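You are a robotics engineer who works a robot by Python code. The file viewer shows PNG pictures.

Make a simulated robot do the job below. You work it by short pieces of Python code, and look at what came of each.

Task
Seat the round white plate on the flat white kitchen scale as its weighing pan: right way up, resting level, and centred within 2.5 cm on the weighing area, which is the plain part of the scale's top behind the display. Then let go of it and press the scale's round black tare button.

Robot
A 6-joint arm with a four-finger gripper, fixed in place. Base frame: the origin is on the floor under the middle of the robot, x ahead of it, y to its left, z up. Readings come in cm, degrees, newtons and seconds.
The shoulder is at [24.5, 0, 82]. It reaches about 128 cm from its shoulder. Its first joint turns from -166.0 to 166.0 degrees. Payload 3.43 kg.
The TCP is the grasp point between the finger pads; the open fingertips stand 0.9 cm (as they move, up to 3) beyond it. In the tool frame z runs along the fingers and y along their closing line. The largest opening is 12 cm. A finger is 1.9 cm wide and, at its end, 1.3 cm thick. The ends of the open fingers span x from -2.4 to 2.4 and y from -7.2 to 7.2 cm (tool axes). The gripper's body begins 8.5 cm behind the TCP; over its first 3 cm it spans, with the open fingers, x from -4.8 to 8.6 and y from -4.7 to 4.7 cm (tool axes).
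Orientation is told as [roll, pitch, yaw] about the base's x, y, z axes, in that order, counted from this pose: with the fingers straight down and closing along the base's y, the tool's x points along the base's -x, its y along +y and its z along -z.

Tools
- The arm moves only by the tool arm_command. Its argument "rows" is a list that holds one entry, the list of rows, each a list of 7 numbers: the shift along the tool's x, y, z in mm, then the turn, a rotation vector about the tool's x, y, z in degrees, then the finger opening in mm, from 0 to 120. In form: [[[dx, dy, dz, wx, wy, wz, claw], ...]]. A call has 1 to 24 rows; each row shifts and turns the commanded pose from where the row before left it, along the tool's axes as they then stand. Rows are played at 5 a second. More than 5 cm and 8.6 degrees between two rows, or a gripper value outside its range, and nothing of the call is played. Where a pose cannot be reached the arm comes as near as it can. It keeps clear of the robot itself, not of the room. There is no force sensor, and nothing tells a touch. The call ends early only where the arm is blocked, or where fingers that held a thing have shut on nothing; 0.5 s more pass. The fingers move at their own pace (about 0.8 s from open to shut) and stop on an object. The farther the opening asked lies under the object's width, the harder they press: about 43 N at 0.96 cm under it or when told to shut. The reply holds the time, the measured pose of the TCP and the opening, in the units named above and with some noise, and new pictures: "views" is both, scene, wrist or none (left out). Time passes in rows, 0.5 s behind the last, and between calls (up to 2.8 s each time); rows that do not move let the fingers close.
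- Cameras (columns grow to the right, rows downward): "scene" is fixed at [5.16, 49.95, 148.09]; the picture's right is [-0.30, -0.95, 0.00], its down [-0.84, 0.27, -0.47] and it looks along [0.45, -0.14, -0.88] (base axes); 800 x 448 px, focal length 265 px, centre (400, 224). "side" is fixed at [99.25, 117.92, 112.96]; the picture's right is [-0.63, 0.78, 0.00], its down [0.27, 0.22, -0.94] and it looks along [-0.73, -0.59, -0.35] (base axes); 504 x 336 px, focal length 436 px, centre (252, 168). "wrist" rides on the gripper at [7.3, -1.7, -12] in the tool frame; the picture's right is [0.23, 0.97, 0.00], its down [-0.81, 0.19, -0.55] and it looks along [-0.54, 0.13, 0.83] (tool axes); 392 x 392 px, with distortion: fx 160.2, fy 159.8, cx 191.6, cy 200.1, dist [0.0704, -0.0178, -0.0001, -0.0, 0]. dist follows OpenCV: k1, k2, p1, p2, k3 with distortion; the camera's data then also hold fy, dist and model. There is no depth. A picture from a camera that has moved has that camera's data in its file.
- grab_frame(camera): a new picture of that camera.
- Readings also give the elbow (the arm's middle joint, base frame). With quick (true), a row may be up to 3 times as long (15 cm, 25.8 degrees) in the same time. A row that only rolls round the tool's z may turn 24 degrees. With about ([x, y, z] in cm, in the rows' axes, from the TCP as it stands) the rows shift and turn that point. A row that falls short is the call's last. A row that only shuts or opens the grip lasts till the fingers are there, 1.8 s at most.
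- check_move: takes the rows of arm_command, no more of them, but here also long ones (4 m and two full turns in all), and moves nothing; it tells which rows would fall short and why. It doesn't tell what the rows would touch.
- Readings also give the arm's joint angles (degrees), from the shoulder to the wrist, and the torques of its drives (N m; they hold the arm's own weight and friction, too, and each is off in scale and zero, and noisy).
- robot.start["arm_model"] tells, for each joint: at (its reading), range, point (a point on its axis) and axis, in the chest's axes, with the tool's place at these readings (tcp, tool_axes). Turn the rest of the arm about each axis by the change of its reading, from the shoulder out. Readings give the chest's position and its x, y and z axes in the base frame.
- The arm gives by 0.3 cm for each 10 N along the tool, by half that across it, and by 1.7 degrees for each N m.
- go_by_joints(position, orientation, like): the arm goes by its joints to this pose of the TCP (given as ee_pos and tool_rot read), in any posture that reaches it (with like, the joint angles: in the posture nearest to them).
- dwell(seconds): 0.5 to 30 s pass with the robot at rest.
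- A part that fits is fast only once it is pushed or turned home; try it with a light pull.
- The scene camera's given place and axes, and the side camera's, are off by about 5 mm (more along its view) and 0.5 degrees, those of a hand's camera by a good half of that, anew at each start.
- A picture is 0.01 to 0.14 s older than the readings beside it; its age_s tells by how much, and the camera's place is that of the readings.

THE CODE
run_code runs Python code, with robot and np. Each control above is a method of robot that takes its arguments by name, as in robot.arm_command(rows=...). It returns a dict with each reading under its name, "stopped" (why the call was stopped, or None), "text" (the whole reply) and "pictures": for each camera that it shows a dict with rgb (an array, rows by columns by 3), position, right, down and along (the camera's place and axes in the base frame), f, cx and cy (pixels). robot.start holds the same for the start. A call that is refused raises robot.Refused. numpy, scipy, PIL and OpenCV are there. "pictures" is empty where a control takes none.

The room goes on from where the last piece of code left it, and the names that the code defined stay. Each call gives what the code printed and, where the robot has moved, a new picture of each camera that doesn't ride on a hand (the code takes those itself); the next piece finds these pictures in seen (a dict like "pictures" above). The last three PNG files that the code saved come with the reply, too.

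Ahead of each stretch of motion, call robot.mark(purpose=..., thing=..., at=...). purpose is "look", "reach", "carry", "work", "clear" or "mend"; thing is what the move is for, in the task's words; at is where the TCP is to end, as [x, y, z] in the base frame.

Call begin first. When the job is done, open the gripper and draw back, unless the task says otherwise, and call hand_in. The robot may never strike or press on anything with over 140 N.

Request:
begin()

```text
The code runs in /workdir/runs/start0.
time_s: 0.0
ee_pos: [46.19, 28.63, 106.95]
tool_rot: [0.1, 0.2, -0.1]
opening: 11.95
joint angles: [-54.8, -22.6, 0.0, 85.0, -0.5, 89.5, 54.8]
joint torques: [-0.67, -4.95, 0.02, -20.41, 0.06, 0.06, -0.06]
elbow: [13.27, -15.67, 127.95]
chest position: [25.62, -0.06, 81.65]
chest axes: [[0.9999, 0.0, -0.0132], [0.0, 1.0, 0.0], [0.0132, 0.0, 0.9999]]
at 0 s; pictures: scene, side
```

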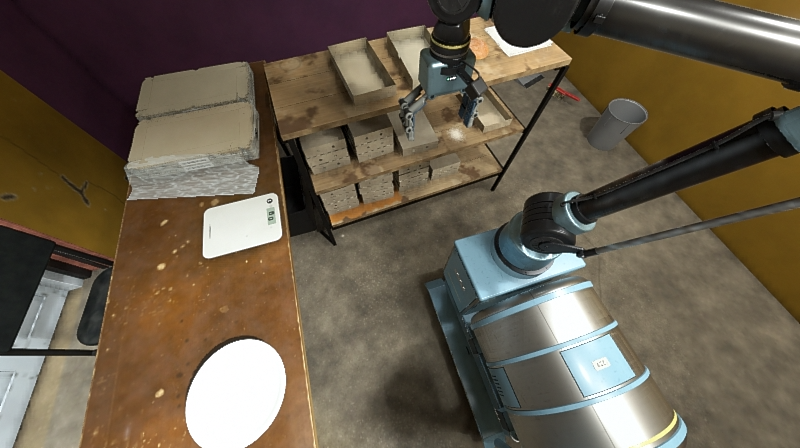

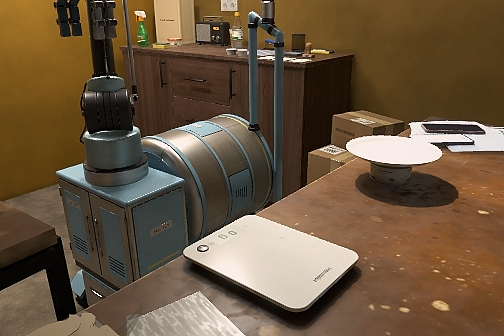

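```python
from PIL import Image
import cv2
s=robot.start
print({k:v for k,v in s.items() if k not in('pictures',)})
for k,p in s['pictures'].items():
    print(k,{a:b for a,b in p.items() if a!='rgb'})
def crop(img,box,sc,name):
    im=Image.fromarray(img).crop(box); im=im.resize((im.width*sc,im.height*sc),Image.BICUBIC); im.save(name)
crop(s['pictures']['side']['rgb'],(320,110,480,220),6,'a.png')
crop(s['pictures']['scene']['rgb'],(180,180,300,270),8,'b.png')
w=robot.grab_frame(camera='wrist')
print(w.keys())
Image.fromarray(w['pictures']['wrist']['rgb']).resize((784,784)).save('c.png')
```

```text
{'stopped': None, 'text': 'time_s: 0.0\nee_pos: [46.19, 28.63, 106.95]\ntool_rot: [0.1, 0.2, -0.1]\nopening: 11.95\njoint angles: [-54.8, -22.6, 0.0, 85.0, -0.5, 89.5, 54.8]\njoint torques: [-0.67, -4.95, 0.02, -20.41, 0.06, 0.06, -0.06]\nelbow: [13.27, -15.67, 127.95]\nchest position: [25.62, -0.06, 81.65]\nchest axes: [[0.9999, 0.0, -0.0132], [0.0, 1.0, 0.0], [0.0132, 0.0, 0.9999]]', 'time_s': 0.0, 'ee_pos': [46.19, 28.63, 106.95], 'tool_rot': [0.1, 0.2, -0.1], 'opening': 11.95, 'joint angles': [-54.8, -22.6, 0.0, 85.0, -0.5, 89.5, 54.8], 'joint torques': [-0.67, -4.95, 0.02, -20.41, 0.06, 0.06, -0.06], 'elbow': [13.27, -15.67, 127.95], 'chest position': [25.62, -0.06, 81.65], 'chest axes': [[0.9999, 0.0, -0.0132], [0.0, 1.0, 0.0], [0.0132, 0.0, 0.9999]], 'arm_model': {'at': [-54.85, -22.6, 0.0, 84.99, -0.49, 89.5, 54.82], 'range': [[-164.0, 164.0], [-52.0, 84.0], [0.0, 0.0], [28.0, 167.0], [-164.0, 164.0], [-115.0, 115.0], [-172.0, 172.0]], 'point': [[-0.88, 0.0, -15.66], [-1.09, 0.0, 0.34], [-4.58, -4.7, 14.09], [-12.72, -15.66, 46.18], [12.57, 20.33, 50.37], [18.33, 28.51, 50.45], [18.49, 28.52, 43.95]], 'axis': [[0.0132, 0.0, -0.9999], [0.0, 0.0, 0.0], [0.0, 0.0, 0.0],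 [0.0, 0.0, 0.0], [0.5757, 0.8176, 0.0076], [-0.8174, 0.5757, -0.0194], [0.0253, 0.0023, -0.9997]], 'slides': [False, False, False, False, False, False, False], 'tcp': [18.94, 28.56, 26.16], 'tool_axes': [[-0.9997, -0.0005, -0.0253], [-0.0006, 1.0, 0.0022], [0.0253, 0.0023, -0.9997]]}}
scene {'position': array([  5.16,  49.95, 148.09]), 'right': array([-0.3037, -0.9528,  0.    ]), 'down': array([-0.8405,  0.2679, -0.4709]), 'along': array([ 0.4486, -0.143 , -0.8822]), 'f': 265.1, 'cx': 400.0, 'cy': 224.0, 'age_s': 0.061}
wrist {'position': array([ 38.97,  26.81, 118.77]), 'right': array([-0.2315,  0.9728,  0.0021]), 'down': array([0.8105, 0.1917, 0.5535]), 'along': array([ 0.5381,  0.1298, -0.8328]), 'f': 160.2, 'cx': 191.6, 'cy': 200.1, 'fy': 159.8, 'dist': array([ 0.0704, -0.0178, -0.0001, -0.    ,  0.    ]), 'model': 'radial', 'age_s': 0.014}
side {'position': array([ 99.25, 117.92, 112.96]), 'right': array([-0.6318,  0.7751,  0.    ]), 'down': array([ 0.2738,  0.2232, -0.9355]), 'along': array([-0.7252, -0.5911, -0.3533]), 'f': 436.5, 'cx': 252.0, 'cy': 168.0, 'age_s': 0.073}
dict_keys(['stopped', 'text', 'taken', 'pictures'])
at 0 s; pictures: a.png, b.png, c.png
```

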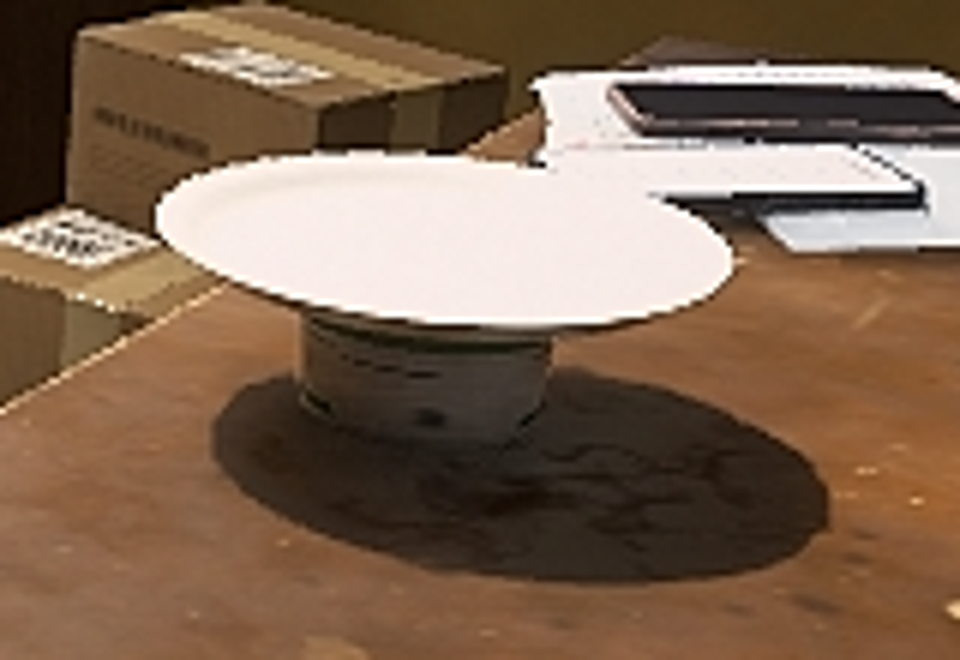

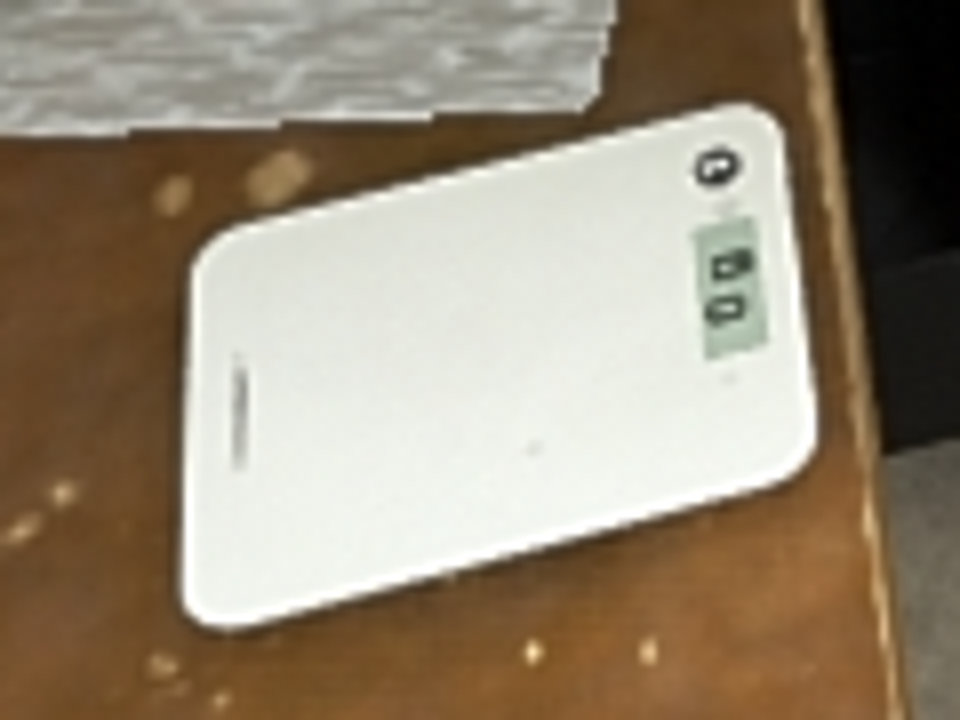

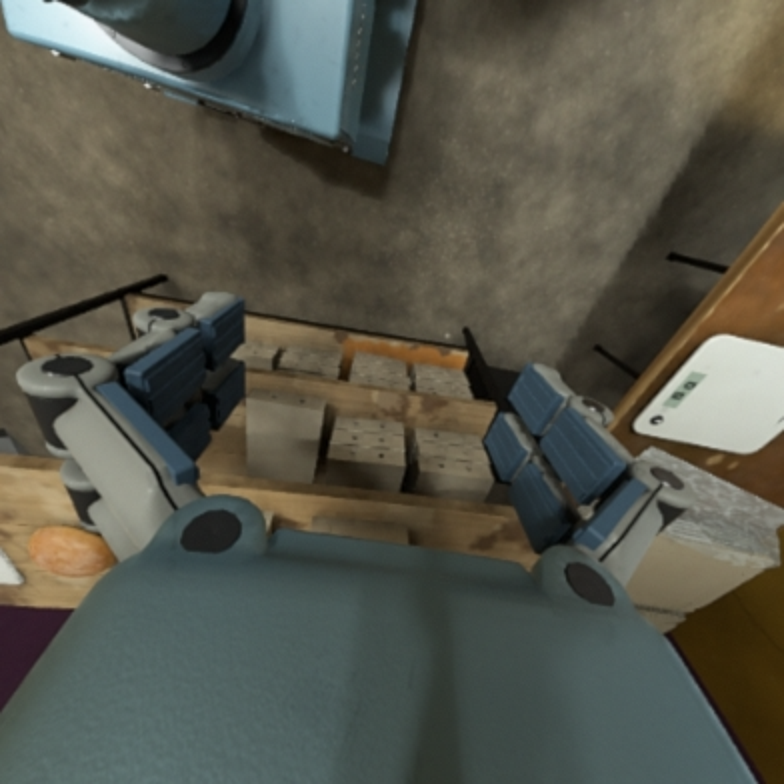

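```python
def avg(cam,n=8):
    ps=[robot.grab_frame(camera=cam)['pictures'][cam] for _ in range(n)]
    p=dict(ps[-1]); p['rgb']=np.mean([q['rgb'].astype(float) for q in ps],0).round().astype(np.uint8); return p
SC=avg('scene'); SD=avg('side'); W0=avg('wrist')
def ray(p,u,v):
    if 'dist' in p:
        K=np.array([[p['f'],0,p['cx']],[0,p['fy'],p['cy']],[0,0,1]])
        x,y=cv2.undistortPoints(np.array([[[u,v]]],float),K,np.array(p['dist']))[0,0]
    else: x,y=(u-p['cx'])/p['f'],(v-p['cy'])/p['f']
    d=p['along']+x*p['right']+y*p['down']; return np.array(p['position']),d/np.linalg.norm(d)
def proj(p,X):
    X=np.atleast_2d(X)-p['position']; c=np.stack([X@p['right'],X@p['down'],X@p['along']],1)
    if 'dist' in p:
        K=np.array([[p['f'],0,p['cx']],[0,p['fy'],p['cy']],[0,0,1]])
        return cv2.projectPoints(c,np.zeros(3),np.zeros(3),K,np.array(p['dist']))[0][:,0]
    return c[:,:2]/c[:,2:]*p['f']+[p['cx'],p['cy']]
def tri(*rs):
    A=np.zeros((3,3));b=np.zeros(3)
    for o,d in rs:
        M=np.eye(3)-np.outer(d,d);A+=M;b+=M@o
    X=np.linalg.solve(A,b); return X,[round(float(np.linalg.norm(np.cross(X-o,d))),2) for o,d in rs]
def onz(p,u,v,z):
    o,d=ray(p,u,v); return o+d*(z-o[2])/d[2]
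crop(SD['rgb'],(170,200,370,330),6,'a.png')
crop(SC['rgb'],(170,320,310,448),7,'b.png')
crop(SD['rgb'],(335,125,465,215),9,'c.png')
print(tri(ray(SC,180+717/8,180+167/8),ray(SD,202.8,248.3),ray(W0,328.3,210)))
```

```text
(array([59.6690636 , 75.17137552, 78.26018817]), [1.01, 0.67, 0.58])
at 0 s; pictures: a.png, b.png, c.png
```

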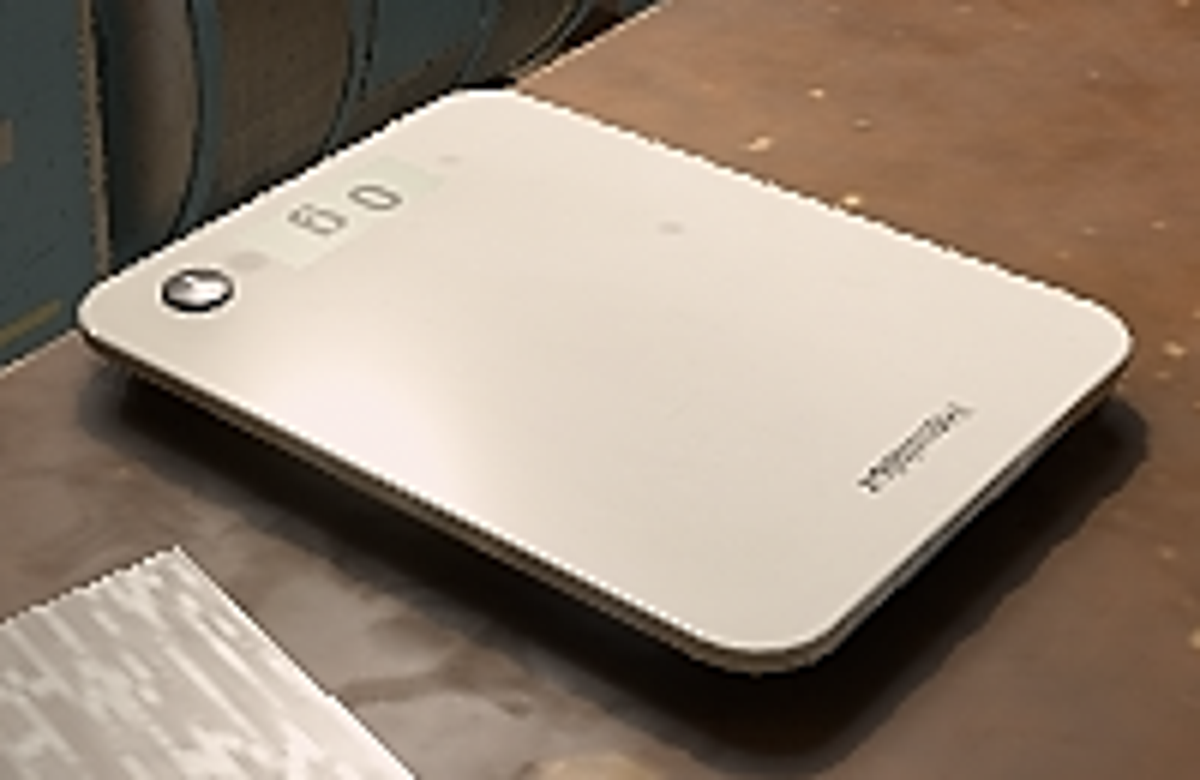

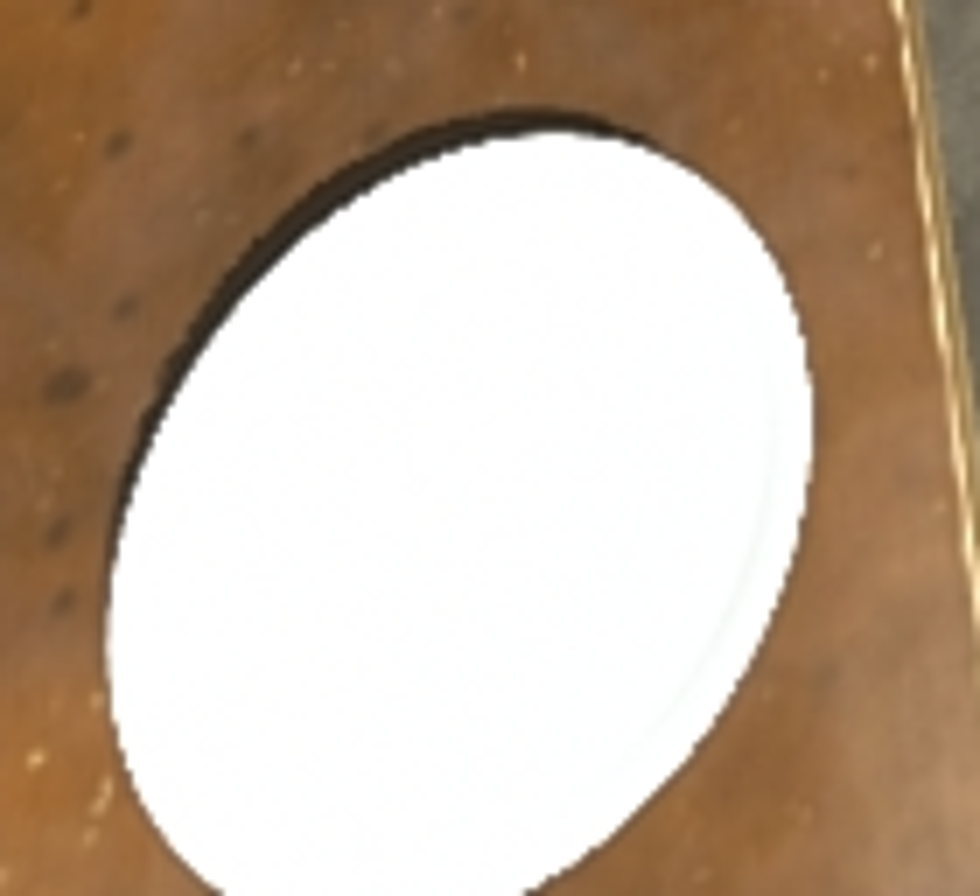

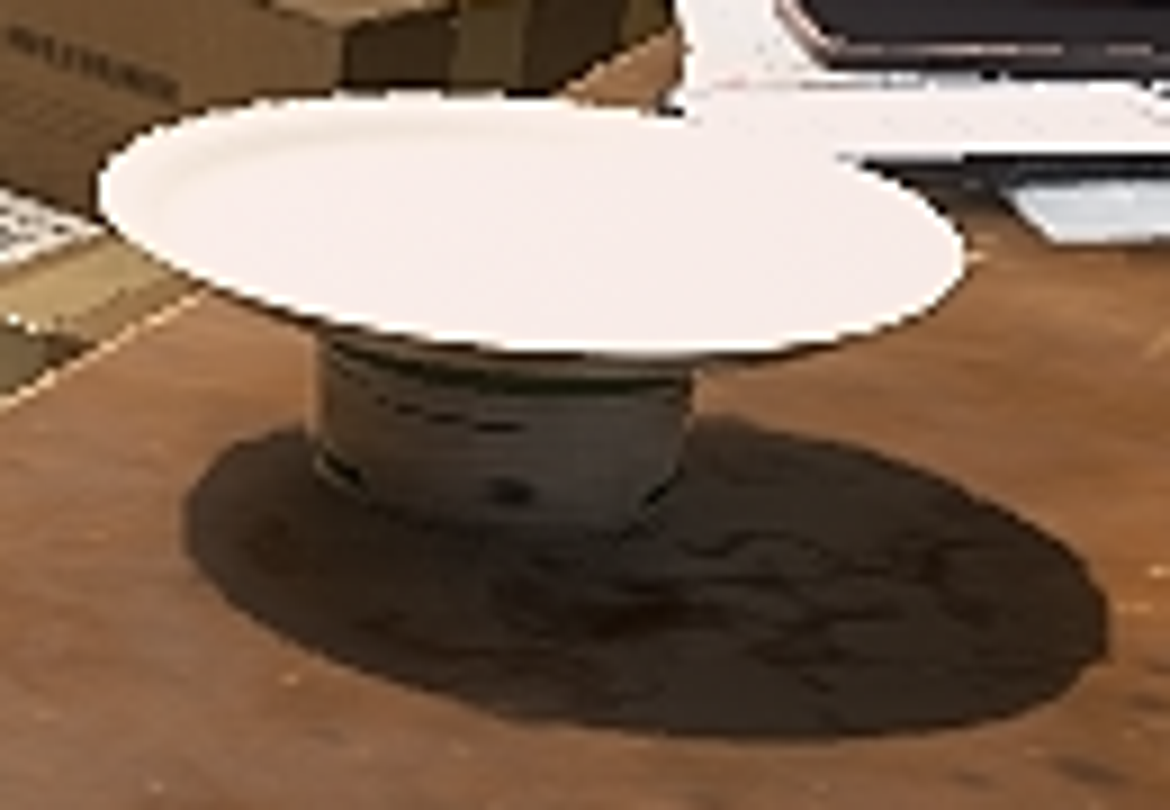

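```python
from scipy.optimize import least_squares
from scipy.spatial.transform import Rotation as Rot
from scipy import ndimage as ndi
pairs={'button':((180+717/8,180+167/8),(170+198/6,200+290/6)),
'spot':((180+533/8,180+449/8),(170+671/6,200+228/6)),
'spot2':((180+729/8,180+377/8),(170+451/6,200+160/6)),
't1':((180+533/8,180+652/8),(170+851/6,200+200/6)),
't2':((180+649/8,180+652/8),(170+760/6,200+144/6))}
for k,(a,b) in pairs.items(): print(k,tri(ray(SC,*a),ray(SD,*b)))
def contour(p,seed,th,ch=2,sc=6):
    g=cv2.resize(p['rgb'][:,:,ch].astype(np.float32),None,fx=sc,fy=sc,interpolation=cv2.INTER_LINEAR)
    l,n=ndi.label(g>th); m=ndi.binary_fill_holes(l==l[int(seed[1]*sc),int(seed[0]*sc)])
    c=max(cv2.findContours(m.astype(np.uint8),cv2.RETR_EXTERNAL,cv2.CHAIN_APPROX_NONE)[0],key=len)[:,0]
    return (c[::sc]+.5)/sc
pc1=contour(SC,(236,390),160); pc1=pc1[pc1[:,1]<446]
pc2=contour(SD,(390,150),150); pc2=pc2[(pc2[:,0]<443)&~((pc2[:,0]>406)&(pc2[:,1]<144.5))]
def toz(p,c,z): return np.array([onz(p,u,v,z) for u,v in c])
def circ(P):
    A=np.c_[2*P[:,:2],np.ones(len(P))]; s=np.linalg.lstsq(A,(P[:,:2]**2).sum(1),rcond=None)[0]
    r=np.sqrt(s[2]+s[0]**2+s[1]**2); return s[:2].round(2),round(r,2),round(np.std(np.linalg.norm(P[:,:2]-s[:2],axis=1)),3)
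for z in (81,82,83,84,85,86): print(z,circ(toz(SC,pc1,z)),circ(toz(SD,pc2,z)))
sc1=contour(SC,(240,225),150); sc2=contour(SD,(270,260),135)
for z in (77,77.5,78,78.5,79):
    print(z,[np.round(np.r_[r[0],r[1],r[2]],2) for r in (cv2.minAreaRect(toz(p,c,z)[:,:2].astype(np.float32)) for p,c in((SC,sc1),(SD,sc2)))])
```

```text
button (array([60.02393985, 75.45201065, 78.58206906]), [0.77, 0.77])
spot (array([49.93890397, 82.91404826, 78.42841064]), [0.67, 0.67])
spot2 (array([50.6697171 , 75.89628229, 78.42286014]), [0.75, 0.75])
t1 (array([42.90830572, 84.15162472, 76.60096807]), [0.67, 0.67])
t2 (array([41.64668087, 80.23512958, 76.55764439]), [0.68, 0.68])
81 (array([11.09, 84.79]), np.float64(10.31), np.float64(0.029)) (array([ 2.73, 81.89]), np.float64(10.74), np.float64(0.151))
82 (array([11.  , 84.27]), np.float64(10.16), np.float64(0.029)) (array([ 5.75, 83.02]), np.float64(10.41), np.float64(0.147))
83 (array([10.92, 83.75]), np.float64(10.01), np.float64(0.028)) (array([ 8.77, 84.15]), np.float64(10.07), np.float64(0.142))
84 (array([10.83, 83.23]), np.float64(9.85), np.float64(0.028)) (array([11.79, 85.28]), np.float64(9.74), np.float64(0.137))
85 (array([10.74, 82.71]), np.float64(9.7), np.float64(0.027)) (array([14.81, 86.4 ]), np.float64(9.4), np.float64(0.133))
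86 (array([10.65, 82.19]), np.float64(9.54), np.float64(0.027)) (array([17.83, 87.53]), np.float64(9.06), np.float64(0.128))
77 [array([55.92, 84.09, 22.52, 17.7 , 89.9 ]), array([52.36, 83.31, 22.5 , 17.54, 89.96])]
77.5 [array([55.57, 83.85, 22.36, 17.57, 89.9 ]), array([53.01, 83.79, 22.19, 17.29, 89.96])]
78 [array([55.21, 83.61, 22.2 , 17.45, 89.9 ]), array([53.66, 84.27, 21.88, 17.05, 89.96])]
78.5 [array([54.85, 83.37, 22.05, 17.32, 89.9 ]), array([54.32, 84.75, 21.56, 16.8 , 89.96])]
79 [array([54.5 , 83.13, 21.89, 17.2 , 89.9 ]), array([54.97, 85.23, 21.25, 16.56, 89.96])]
at 0 s; pictures: none, as the robot has not moved
```

```python
R0=np.diag([-1.,1,-1])
def Rof(rpy): return Rot.from_euler('xyz',rpy,degrees=True).as_matrix()@R0
def rpyof(R): return Rot.from_matrix(R@R0.T).as_euler('xyz',degrees=True)
def Rside(az,p):
    a,p=np.radians([az,p]); z=np.array([np.cos(a)*np.cos(p),np.sin(a)*np.cos(p),-np.sin(p)])
    x=np.array([-np.sin(a),np.cos(a),0]); return np.c_[x,np.cross(z,x),z]
def pose(r): return np.array(r['ee_pos']),Rof(r['tool_rot'])
def rows_of(P0,Ra,poses):
    rows=[]
    for P,R,g in poses:
        rows.append([*(Ra.T@(P-P0)*10),*Rot.from_matrix(Ra.T@R).as_rotvec(degrees=True),g]); P0,Ra=P,R
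    return [[round(float(v),3) for v in r] for r in rows]
def slerp(Ra,Rb,s): return Ra@Rot.from_rotvec(Rot.from_matrix(Ra.T@Rb).as_rotvec()*s).as_matrix()
def ease(n): t=np.arange(1,n+1)/n; return (1-np.cos(np.pi*t))/2
def bez(pts,s):
    pts=[np.array(p,float) for p in pts]
    while len(pts)>1: pts=[a*(1-s)+b*s for a,b in zip(pts,pts[1:])]
    return pts[0]
def lim(rows): r=np.array(rows); return np.linalg.norm(r[:,:3],axis=1).max().round(1),np.linalg.norm(r[:,3:6],axis=1).max().round(1)
def ik(P,R):
    S=np.array([24.5,0,82]); Wp=P-24.3*R[:,2]; d=Wp-S; az=np.arctan2(d[1],d[0]); h=np.hypot(*d[:2]); L=np.linalg.norm(d)
    a,b=49.8,54.2; e=np.arctan2(d[2],h)+np.arccos((a*a+L*L-b*b)/(2*a*L)); u=np.array([np.cos(az),np.sin(az),0])
    E=S+a*(np.cos(e)*u+[0,0,np.sin(e)]); f=(Wp-E)/b; l=np.array([-u[1],u[0],0]); f=Rot.from_rotvec(l*np.radians(4.1)).apply(f); dn=np.cross(l,f)
    z=R[:,2]; j5=np.degrees(np.arccos(z@f)); j4=np.degrees(np.arctan2(z@l,z@dn)); ax=np.cross(f,z); ax/=np.linalg.norm(ax)
    j6=np.degrees(np.arctan2(np.cross(ax,R[:,1])@z,ax@R[:,1]))
    return np.round([-np.degrees(az),np.degrees(e),j4,j5,j6],1),E.round(1),Wp.round(1)
P0,Ra=pose(s); print(ik(P0,Ra))
print('edge',onz(SC,300,330,76.5),onz(SC,316,440,76.5),onz(SC,288,230,76.5),onz(SD,335,170.3,76.5))
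print('stack',tri(ray(SC,256,166),ray(SD,199.5,291)),onz(SC,254,194,76.5))
print('papers',onz(SD,446,152,76.5),onz(SD,504,152,76.5))
C=np.array([10.8,84.2,83.7]); AZ=65
ua=np.array([np.cos(np.radians(AZ)),np.sin(np.radians(AZ)),0])
P1=C-ua*18; P1[2]=84; R1=Rside(AZ,20)
poses=[(bez([P0,P1-ua*14+[0,0,6],P1],t),slerp(Ra,R1,t),120+(45-120)*t) for t in ease(22)]
rows=rows_of(P0,Ra,poses); print(lim(rows))
for P,R,g in poses[::2]+poses[-1:]: print(P.round(1),*ik(P,R))
print(robot.check_move(rows=[rows])['text'])
print(ik(np.array([44,86,81.]),Rside(0,28)))
```

```text
(array([-52.7, 111.4,   0.2,  89. ,  52.8]), array([ 13.5, -14.5, 128.4]), array([ 46.3,  28.6, 131.2]))
edge [20.3466905 71.5864615 76.5      ] [-2.7573357  71.28121424 76.5       ] [49.89161325 71.24634806 76.5       ] [13.35989964 72.87904736 76.5       ]
stack (array([70.58246021, 80.43685386, 80.46432409]), [4.54, 4.54]) [66.56419031 80.30121185 76.5       ]
papers [-16.87422854  88.79939494  76.5       ] [-26.46905289 100.5704433   76.5       ]
(np.float64(54.9), np.float64(5.2))
[ 45.7  28.9 106.8] [-53.5 111.7   0.4  88.6  53.7] [ 13.5 -14.8 128.3] [ 45.7  28.7 131.1]
[ 41.9  31.  105.4] [-59.9 113.6   1.2  85.   61. ] [ 14.5 -17.2 127.6] [ 41.7  29.6 129.7]
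[ 35.1  34.9 103. ] [-72.7 115.4   0.7  77.3  75.3] [ 18.1 -20.4 127. ] [ 34.3  31.3 127. ]
[26.6 40.1 99.7] [-89.3 114.3  -4.2  65.6  95.6] [ 24.2 -20.5 127.4] [ 24.9  33.5 123.1]
[18.1 45.9 96.2] [-104.5  108.7  -15.8   53.1  119.7] [ 28.5 -15.4 129.2] [ 15.2  35.9 118.2]
[11.  51.7 92.7] [-114.9  100.   -34.3   44.1  146.7] [ 28.1  -7.8 131. ] [  6.7  38.4 112.6]
[ 6.  57.  89.7] [-120.8   90.7  -56.1   41.2  173.9] [ 24.8  -0.6 131.8] [  0.2  40.8 106.9]
[ 3.4 61.3 87.3] [-123.4   82.8  -74.7   43.4 -164.2] [ 21.1   5.2 131.4] [ -3.9  43.  101.6]
[ 2.6 64.6 85.6] [-124.    76.8  -87.3   47.7 -149.5] [ 18.1   9.5 130.5] [-5.8 44.9 97.2]
[ 2.8 66.7 84.6] [-123.7   72.8  -94.9   51.5 -140.7] [ 16.3  12.2 129.6] [-6.4 46.3 94.1]
[ 3.1 67.8 84.1] [-123.3   70.9  -98.4   53.7 -136.7] [ 15.5  13.6 129. ] [-6.5 47.1 92.5]
[ 3.2 67.9 84. ] [-123.3   70.6  -98.9   54.  -136.2] [ 15.4  13.8 129. ] [-6.5 47.2 92.3]
every row is in reach
(array([ -91.3,   42.1,  -64.6,   77.8, -153.2]), array([ 23.7,  36.9, 115.4]), array([22.5, 86. , 92.4]))
at 0 s; pictures: scene, side
```

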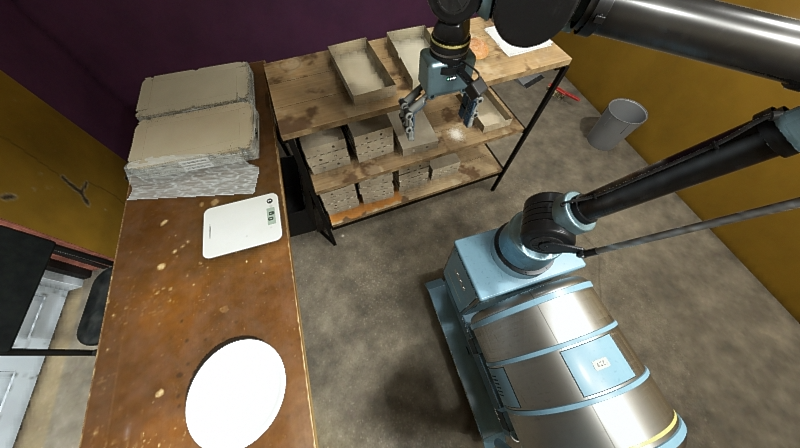

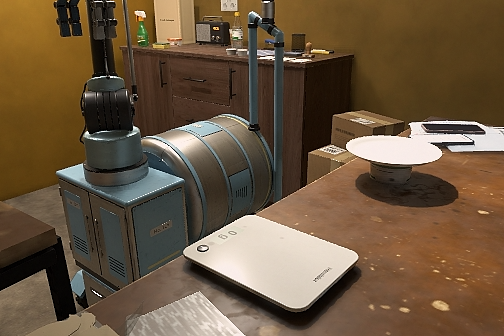

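```python
def Rside(az,p):
    a,p=np.radians([az,p]); z=np.array([np.cos(a)*np.cos(p),np.sin(a)*np.cos(p),-np.sin(p)])
    x=-np.array([-np.sin(a),np.cos(a),0]); return np.c_[x,np.cross(z,x),z]
P1=C-ua*17.5; P1[2]=83; R1=Rside(AZ,13)
poses=[(bez([P0,P1-ua*12+[0,0,5],P1],t),slerp(Ra,R1,t),120+(40-120)*t) for t in ease(24)]
rows=rows_of(P0,Ra,poses); print(lim(rows))
for P,R,g in poses[::2]+poses[-1:]: print(P.round(1),*ik(P,R))
print(robot.check_move(rows=[rows])['text'])
print('handle',onz(SD,279,40,105),onz(SD,279,40,100))
```

```text
(np.float64(51.0), np.float64(10.5))
[ 45.8  28.9 106.8] [-53.7 111.6  -0.2  88.7  53.3] [ 13.7 -14.8 128.3] [ 45.7  28.9 131.1]
[ 42.6  30.8 105.5] [-61.9 112.4  -3.5  86.6  57.4] [ 15.6 -16.7 128. ] [ 41.1  31.  129.8]
[ 36.9  34.4 103.2] [-77.  111.7 -10.2  83.5  65.2] [ 20.3 -18.  128.3] [ 32.6  34.8 127.1]
[ 29.5  39.2 100.1] [-94.5 106.8 -19.7  81.   73.5] [ 25.6 -14.4 129.7] [ 21.4  39.2 123. ]
[21.7 44.7 96.6] [-109.2   97.7  -30.3   79.7   77.8] [ 26.7  -6.3 131.3] [  9.4  43.2 117.5]
[14.6 50.3 93.1] [-119.2   87.3  -41.8   78.9   76.6] [ 23.3   2.1 131.7] [ -1.1  45.8 111.1]
[ 9.  55.5 90. ] [-125.1   78.3  -54.1   77.5   71.6] [ 18.7   8.3 130.8] [ -8.6  47.1 104.5]
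[ 5.3 59.9 87.4] [-127.8   72.2  -67.    74.6   65.2] [ 15.2  12.  129.4] [-12.2  47.3  98.6]
[ 3.4 63.4 85.5] [-128.1   68.9  -79.9   70.5   59.5] [ 13.4  14.1 128.5] [-12.4  47.   94. ]
[ 2.9 65.9 84.2] [-126.8   67.6  -91.7   66.1   55.4] [ 13.1  15.2 128. ] [-10.6  46.9  91. ]
[ 3.1 67.5 83.4] [-125.    67.3 -101.    62.5   52.9] [ 13.5  15.7 127.9] [-8.3 46.8 89.3]
[ 3.4 68.2 83. ] [-123.7   67.4 -106.2   60.6   51.8] [ 13.9  15.9 128. ] [-6.8 46.9 88.5]
[ 3.4 68.3 83. ] [-123.6   67.4 -106.9   60.3   51.7] [ 13.9  16.  128. ] [-6.6 46.9 88.5]
every row is in reach
handle [ 14.12180818  56.57560868 105.        ] [-39.35067412  18.04269957 100.        ]
at 0 s; pictures: scene, side
```

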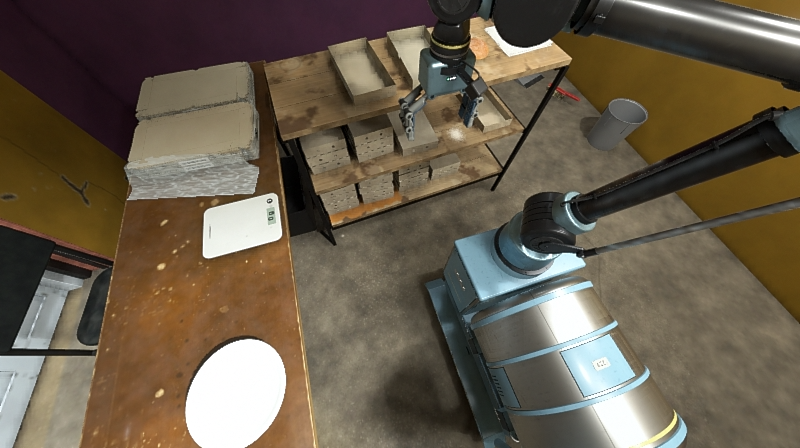

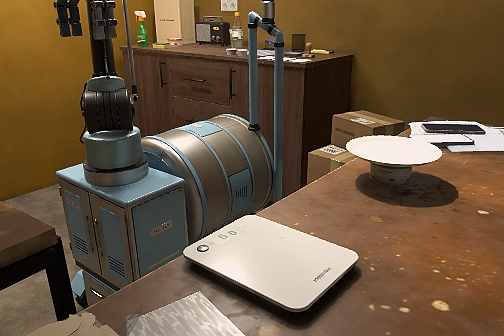

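```python
def trap(n,k):
    v=np.minimum(1,np.minimum((np.arange(n)+.5)/k,(n-np.arange(n)-.5)/k)); return np.cumsum(v)/v.sum()
poses=[(bez([P0,P1-ua*7+[0,0,4],P1],t),slerp(Ra,R1,t),120+(40-120)*t) for t in trap(24,4)]
rows=rows_of(P0,Ra,poses); print(lim(rows))
robot.mark(purpose='reach',thing='round white plate',at=P1.round(1).tolist())
r=robot.arm_command(rows=[rows]); print(r['text'],r['stopped'])
W1=avg('wrist'); SC1=avg('scene'); SD1=avg('side'); r1=r
crop(W1['rgb'],(0,0,392,392),3,'a.png')
crop(SD1['rgb'],(260,90,470,220),6,'b.png')
```

```text
(np.float64(52.9), np.float64(8.0))
Traceback (most recent call last):
  File "code6", line 7, in <module>
    r=robot.arm_command(rows=[rows]); print(r['text'],r['stopped'])
Refused: row 5 steps farther than a row can; nothing moved
at 0 s; pictures: scene, side
```

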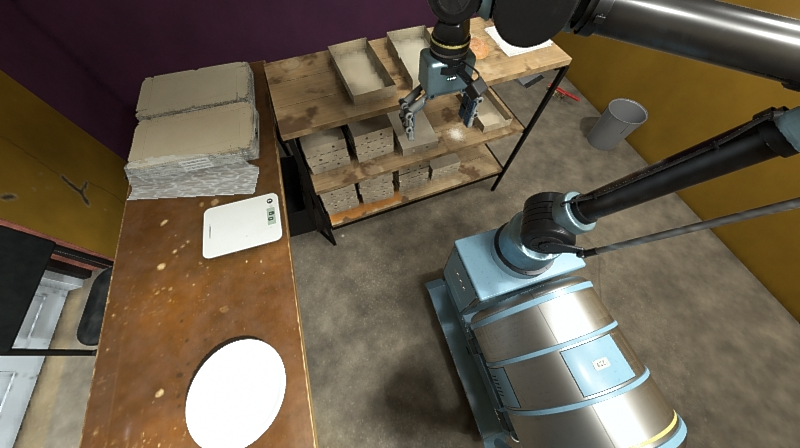

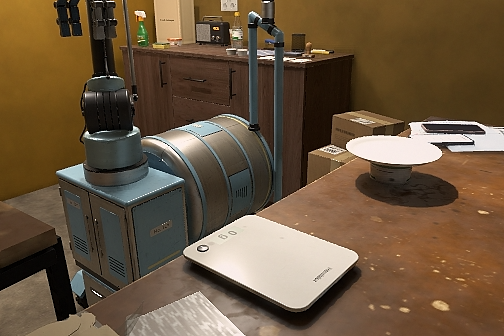

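```python
poses=[(bez([P0,P0+(P1-P0)*.42,P1-ua*8+[0,0,4],P1],t),slerp(Ra,R1,t),120+(40-120)*t) for t in trap(24,4)]
rows=rows_of(P0,Ra,poses); print(lim(rows))
robot.mark(purpose='reach',thing='round white plate',at=P1.round(1).tolist())
r=robot.arm_command(rows=[rows]); print(r['text'],r['stopped'])
W1=avg('wrist'); SC1=avg('scene'); SD1=avg('side'); r1=r
crop(W1['rgb'],(0,0,392,392),3,'a.png')
crop(SD1['rgb'],(260,90,470,220),6,'b.png')
```

```text
(np.float64(41.5), np.float64(8.0))
time_s: 5.8
ee_pos: [3.28, 68.17, 83.04]
tool_rot: [-77.1, 0.1, 155.1]
opening: 4.08
joint angles: [-124.6, 28.2, 0.0, 148.2, -75.4, 60.6, -8.2]
joint torques: [-1.1, -27.66, 0.54, -13.04, -1.87, -0.17, -0.01]
elbow: [11.3, 19.07, 126.15]
joints allow a turn about the tool's z of: [180.0, -160.0]
chest position: [25.62, -0.05, 81.65]
chest axes: [[0.9999, 0.0, -0.0131], [0.0, 1.0, -0.0001], [0.0131, 0.0001, 0.9999]] None
at 6 s; pictures: scene, side, a.png, b.png
```

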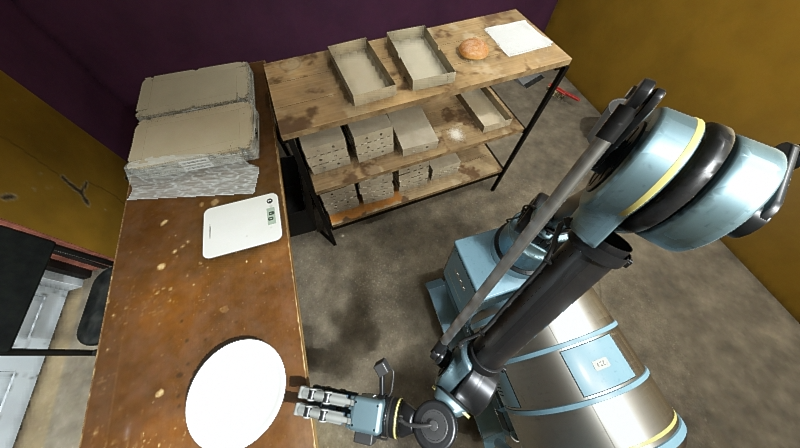

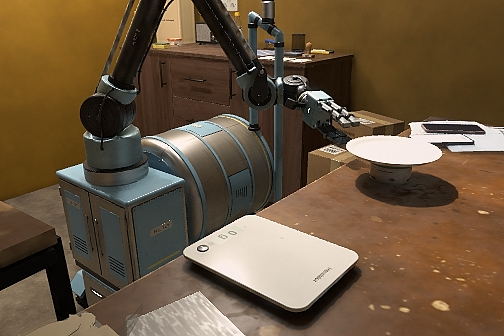

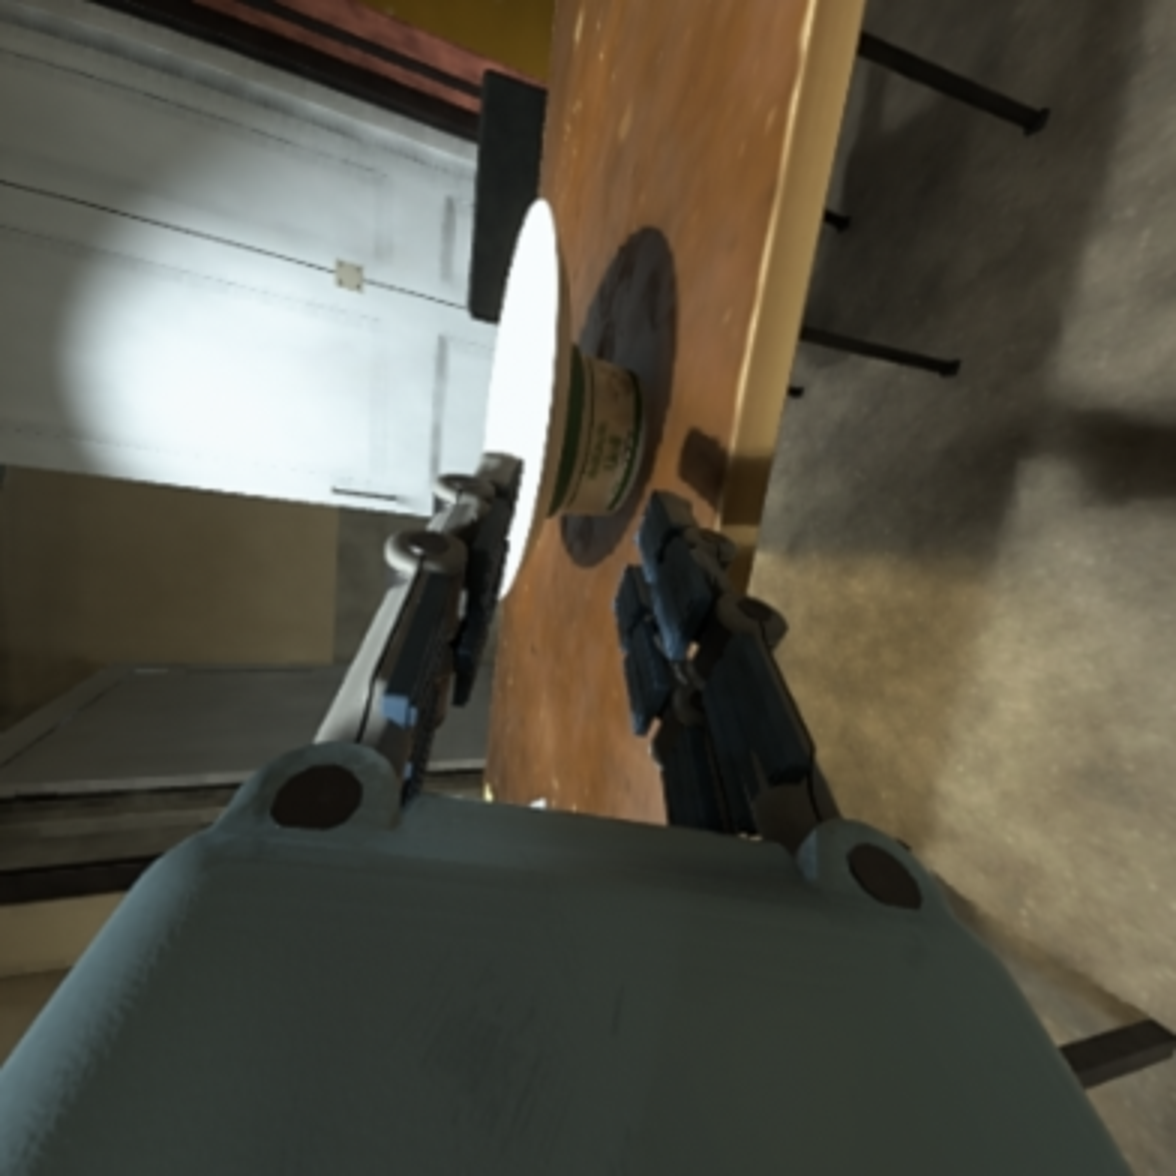

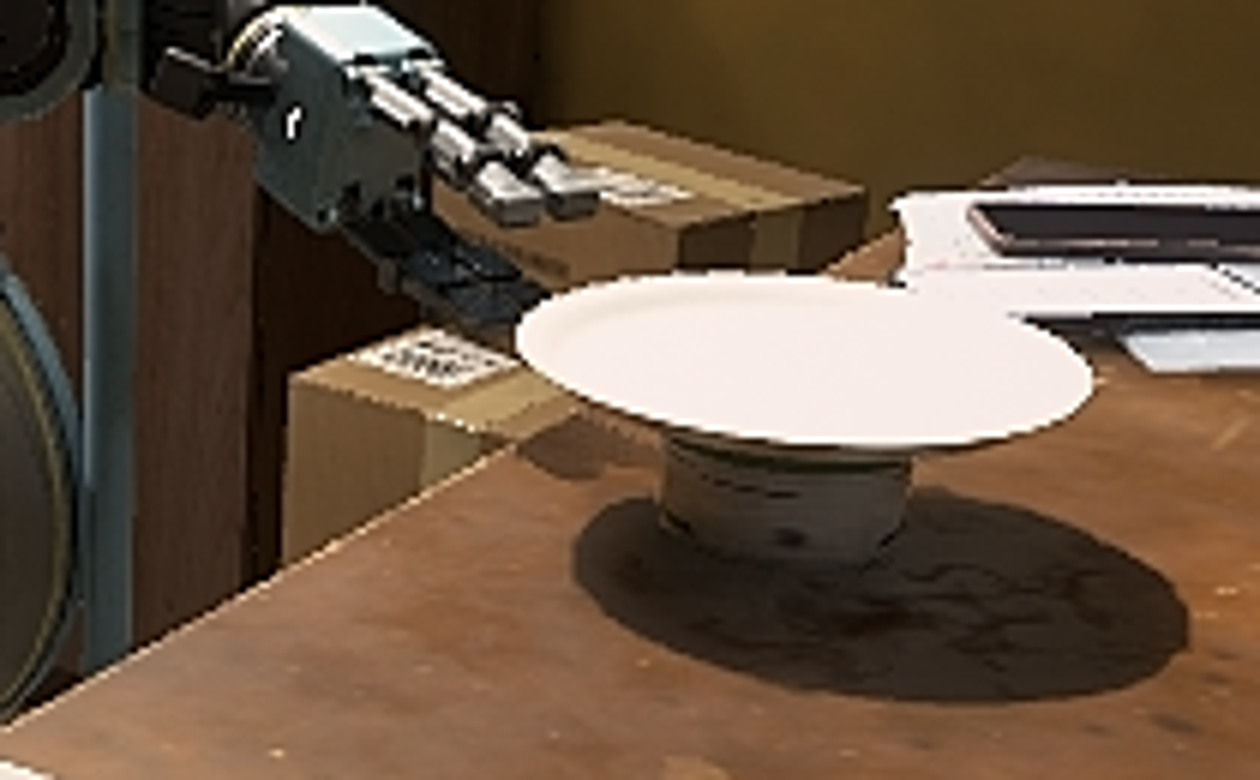

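```python
def virt(p,target,f,size,up=(0,0,1),off=0.0):
    a=np.array(target,float)-p['position']; a/=np.linalg.norm(a); rt=np.cross(a,up); rt/=np.linalg.norm(rt); dn=np.cross(a,rt)
    q=dict(position=p['position'],along=a,right=rt,down=dn,f=f,cx=size[0]/2,cy=size[1]/2)
    u,v=np.meshgrid(np.arange(size[0]),np.arange(size[1]))
    X=p['position']+a+((u.ravel()-q['cx'])/f)[:,None]*rt+((v.ravel()-q['cy'])/f)[:,None]*dn
    m=(proj(p,X)-off).astype(np.float32).reshape(size[1],size[0],2)
    q['rgb']=cv2.remap(p['rgb'],m[...,0],m[...,1],cv2.INTER_CUBIC); return q
W1=avg('wrist',16)
V1=virt(W1,C-[0,0,1],1600,(1400,700),off=.5)
Image.fromarray((255*(V1['rgb']/255)**.65).astype(np.uint8)).save('a.png')
print(W1['position'])
pc3=contour(W1,(175,115),215,ch=0)
pc3a=contour(W1,(175,115),175,ch=2)
pc3=pc3a[((pc3a[:,1]<105)|(pc3a[:,0]>176))&(pc3a[:,0]>164)]
for z in (83,83.3,83.5,83.7,84,84.3): print(z,circ(toz(W1,pc3,z)))
crop(SC1['rgb'],(270,340,470,448),6,'b.png')
```

```text
[ 5.03 54.91 87.35]
83 (array([ 9.76, 83.91]), np.float64(10.2), np.float64(0.072))
83.3 (array([ 9.43, 81.91]), np.float64(9.49), np.float64(0.067))
83.5 (array([ 9.22, 80.58]), np.float64(9.03), np.float64(0.064))
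83.7 (array([ 9.  , 79.24]), np.float64(8.56), np.float64(0.061))
84 (array([ 8.67, 77.24]), np.float64(7.85), np.float64(0.056))
84.3 (array([ 8.35, 75.24]), np.float64(7.15), np.float64(0.051))
at 6 s; pictures: a.png, b.png
```

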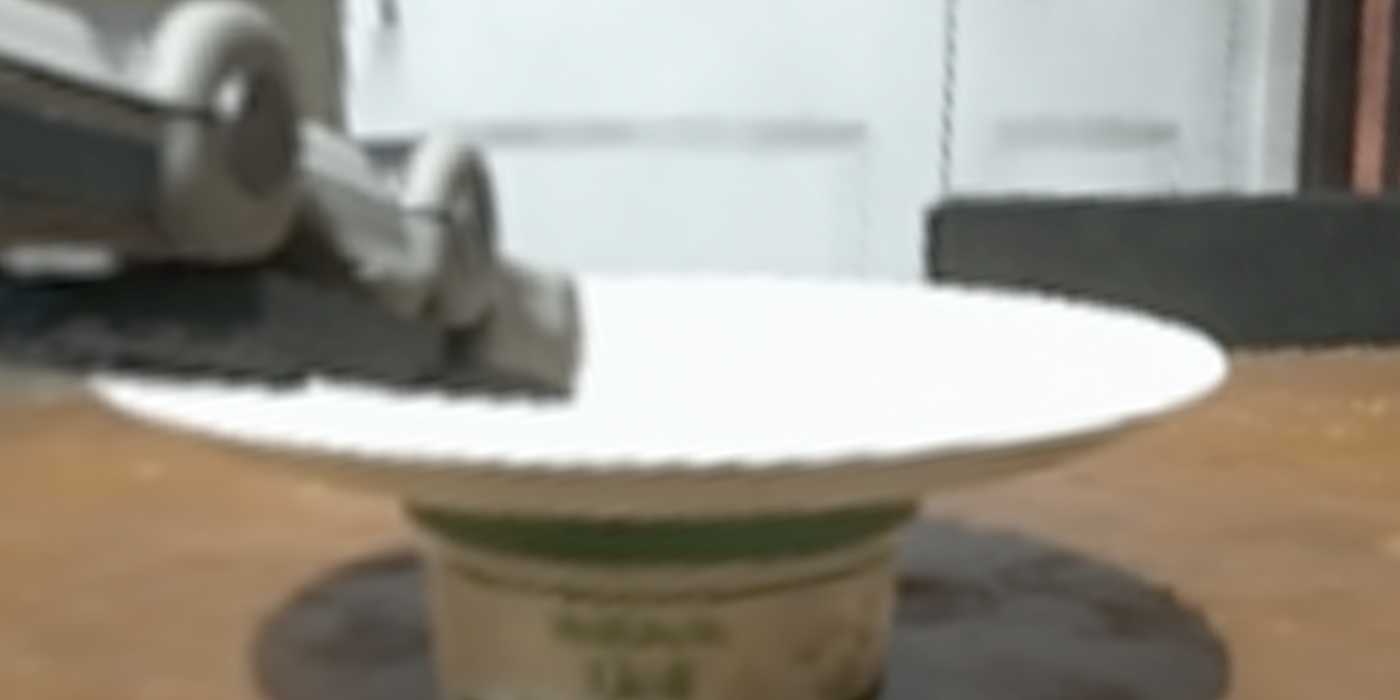

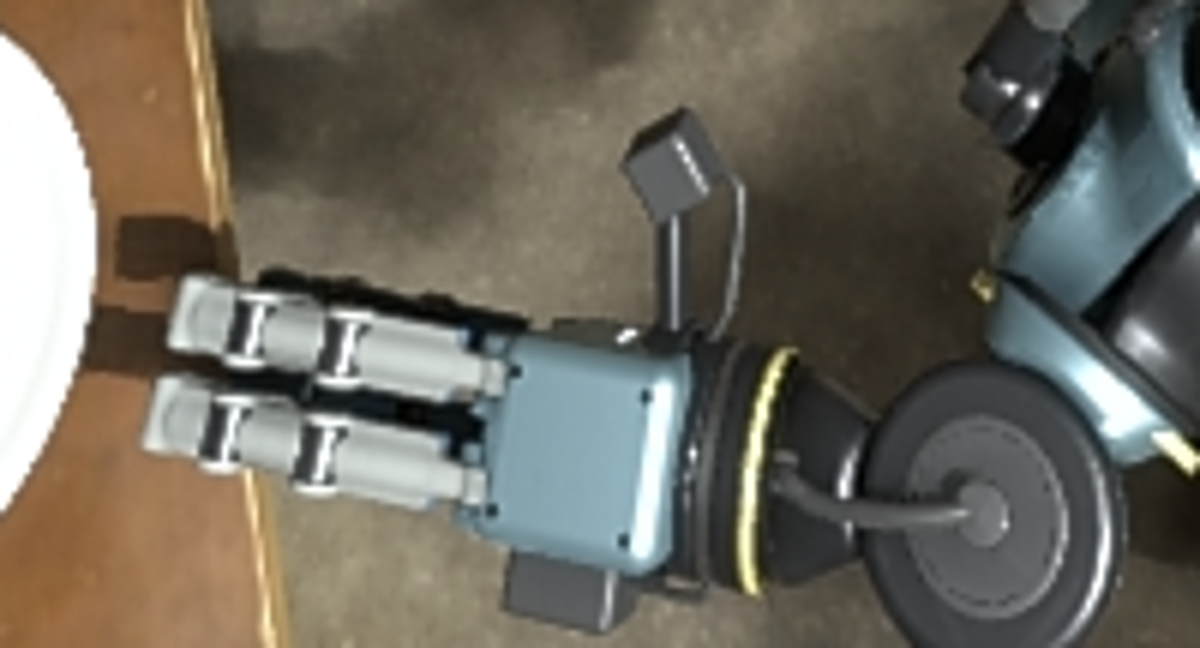

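```python
Pm,Rm=pose(r1)
def overlay(p,box,sc,name,lines=(),pts=(),gam=1.):
    im=cv2.resize(p['rgb'][box[1]:box[3],box[0]:box[2]],None,fx=sc,fy=sc,interpolation=cv2.INTER_CUBIC)
    im=(255*(im/255)**gam).astype(np.uint8)
    for L in lines:
        q=(proj(p,np.array(L,float))-box[:2])*sc; cv2.polylines(im,[q.round().astype(np.int32)],False,(255,0,0),1)
    for X in pts:
        q=(proj(p,np.array(X,float))[0]-box[:2])*sc; cv2.circle(im,tuple(int(v) for v in q.round()),3,(0,255,0),-1)
    Image.fromarray(im).save(name)
def tips(P,R,g,zt=2.8):
    L=[]
    for sx in(1,-1):
        for sy in(1,-1):
            L.append(P+np.array([[sx*a,sy*(g/2+b),zt] for a,b in((.5,0),(2.4,0),(2.4,1.2),(.5,1.2),(.5,0))])@R.T)
    return L
T=tips(Pm,Rm,4.0)
overlay(W1,(130,135,260,235),10,'a.png',T,gam=.6)
overlay(SC1,(280,375,350,430),14,'b.png',T)
overlay(SD1,(315,100,375,155),16,'c.png',T,gam=.7)
```

```text
at 6 s; pictures: a.png, b.png, c.png
```

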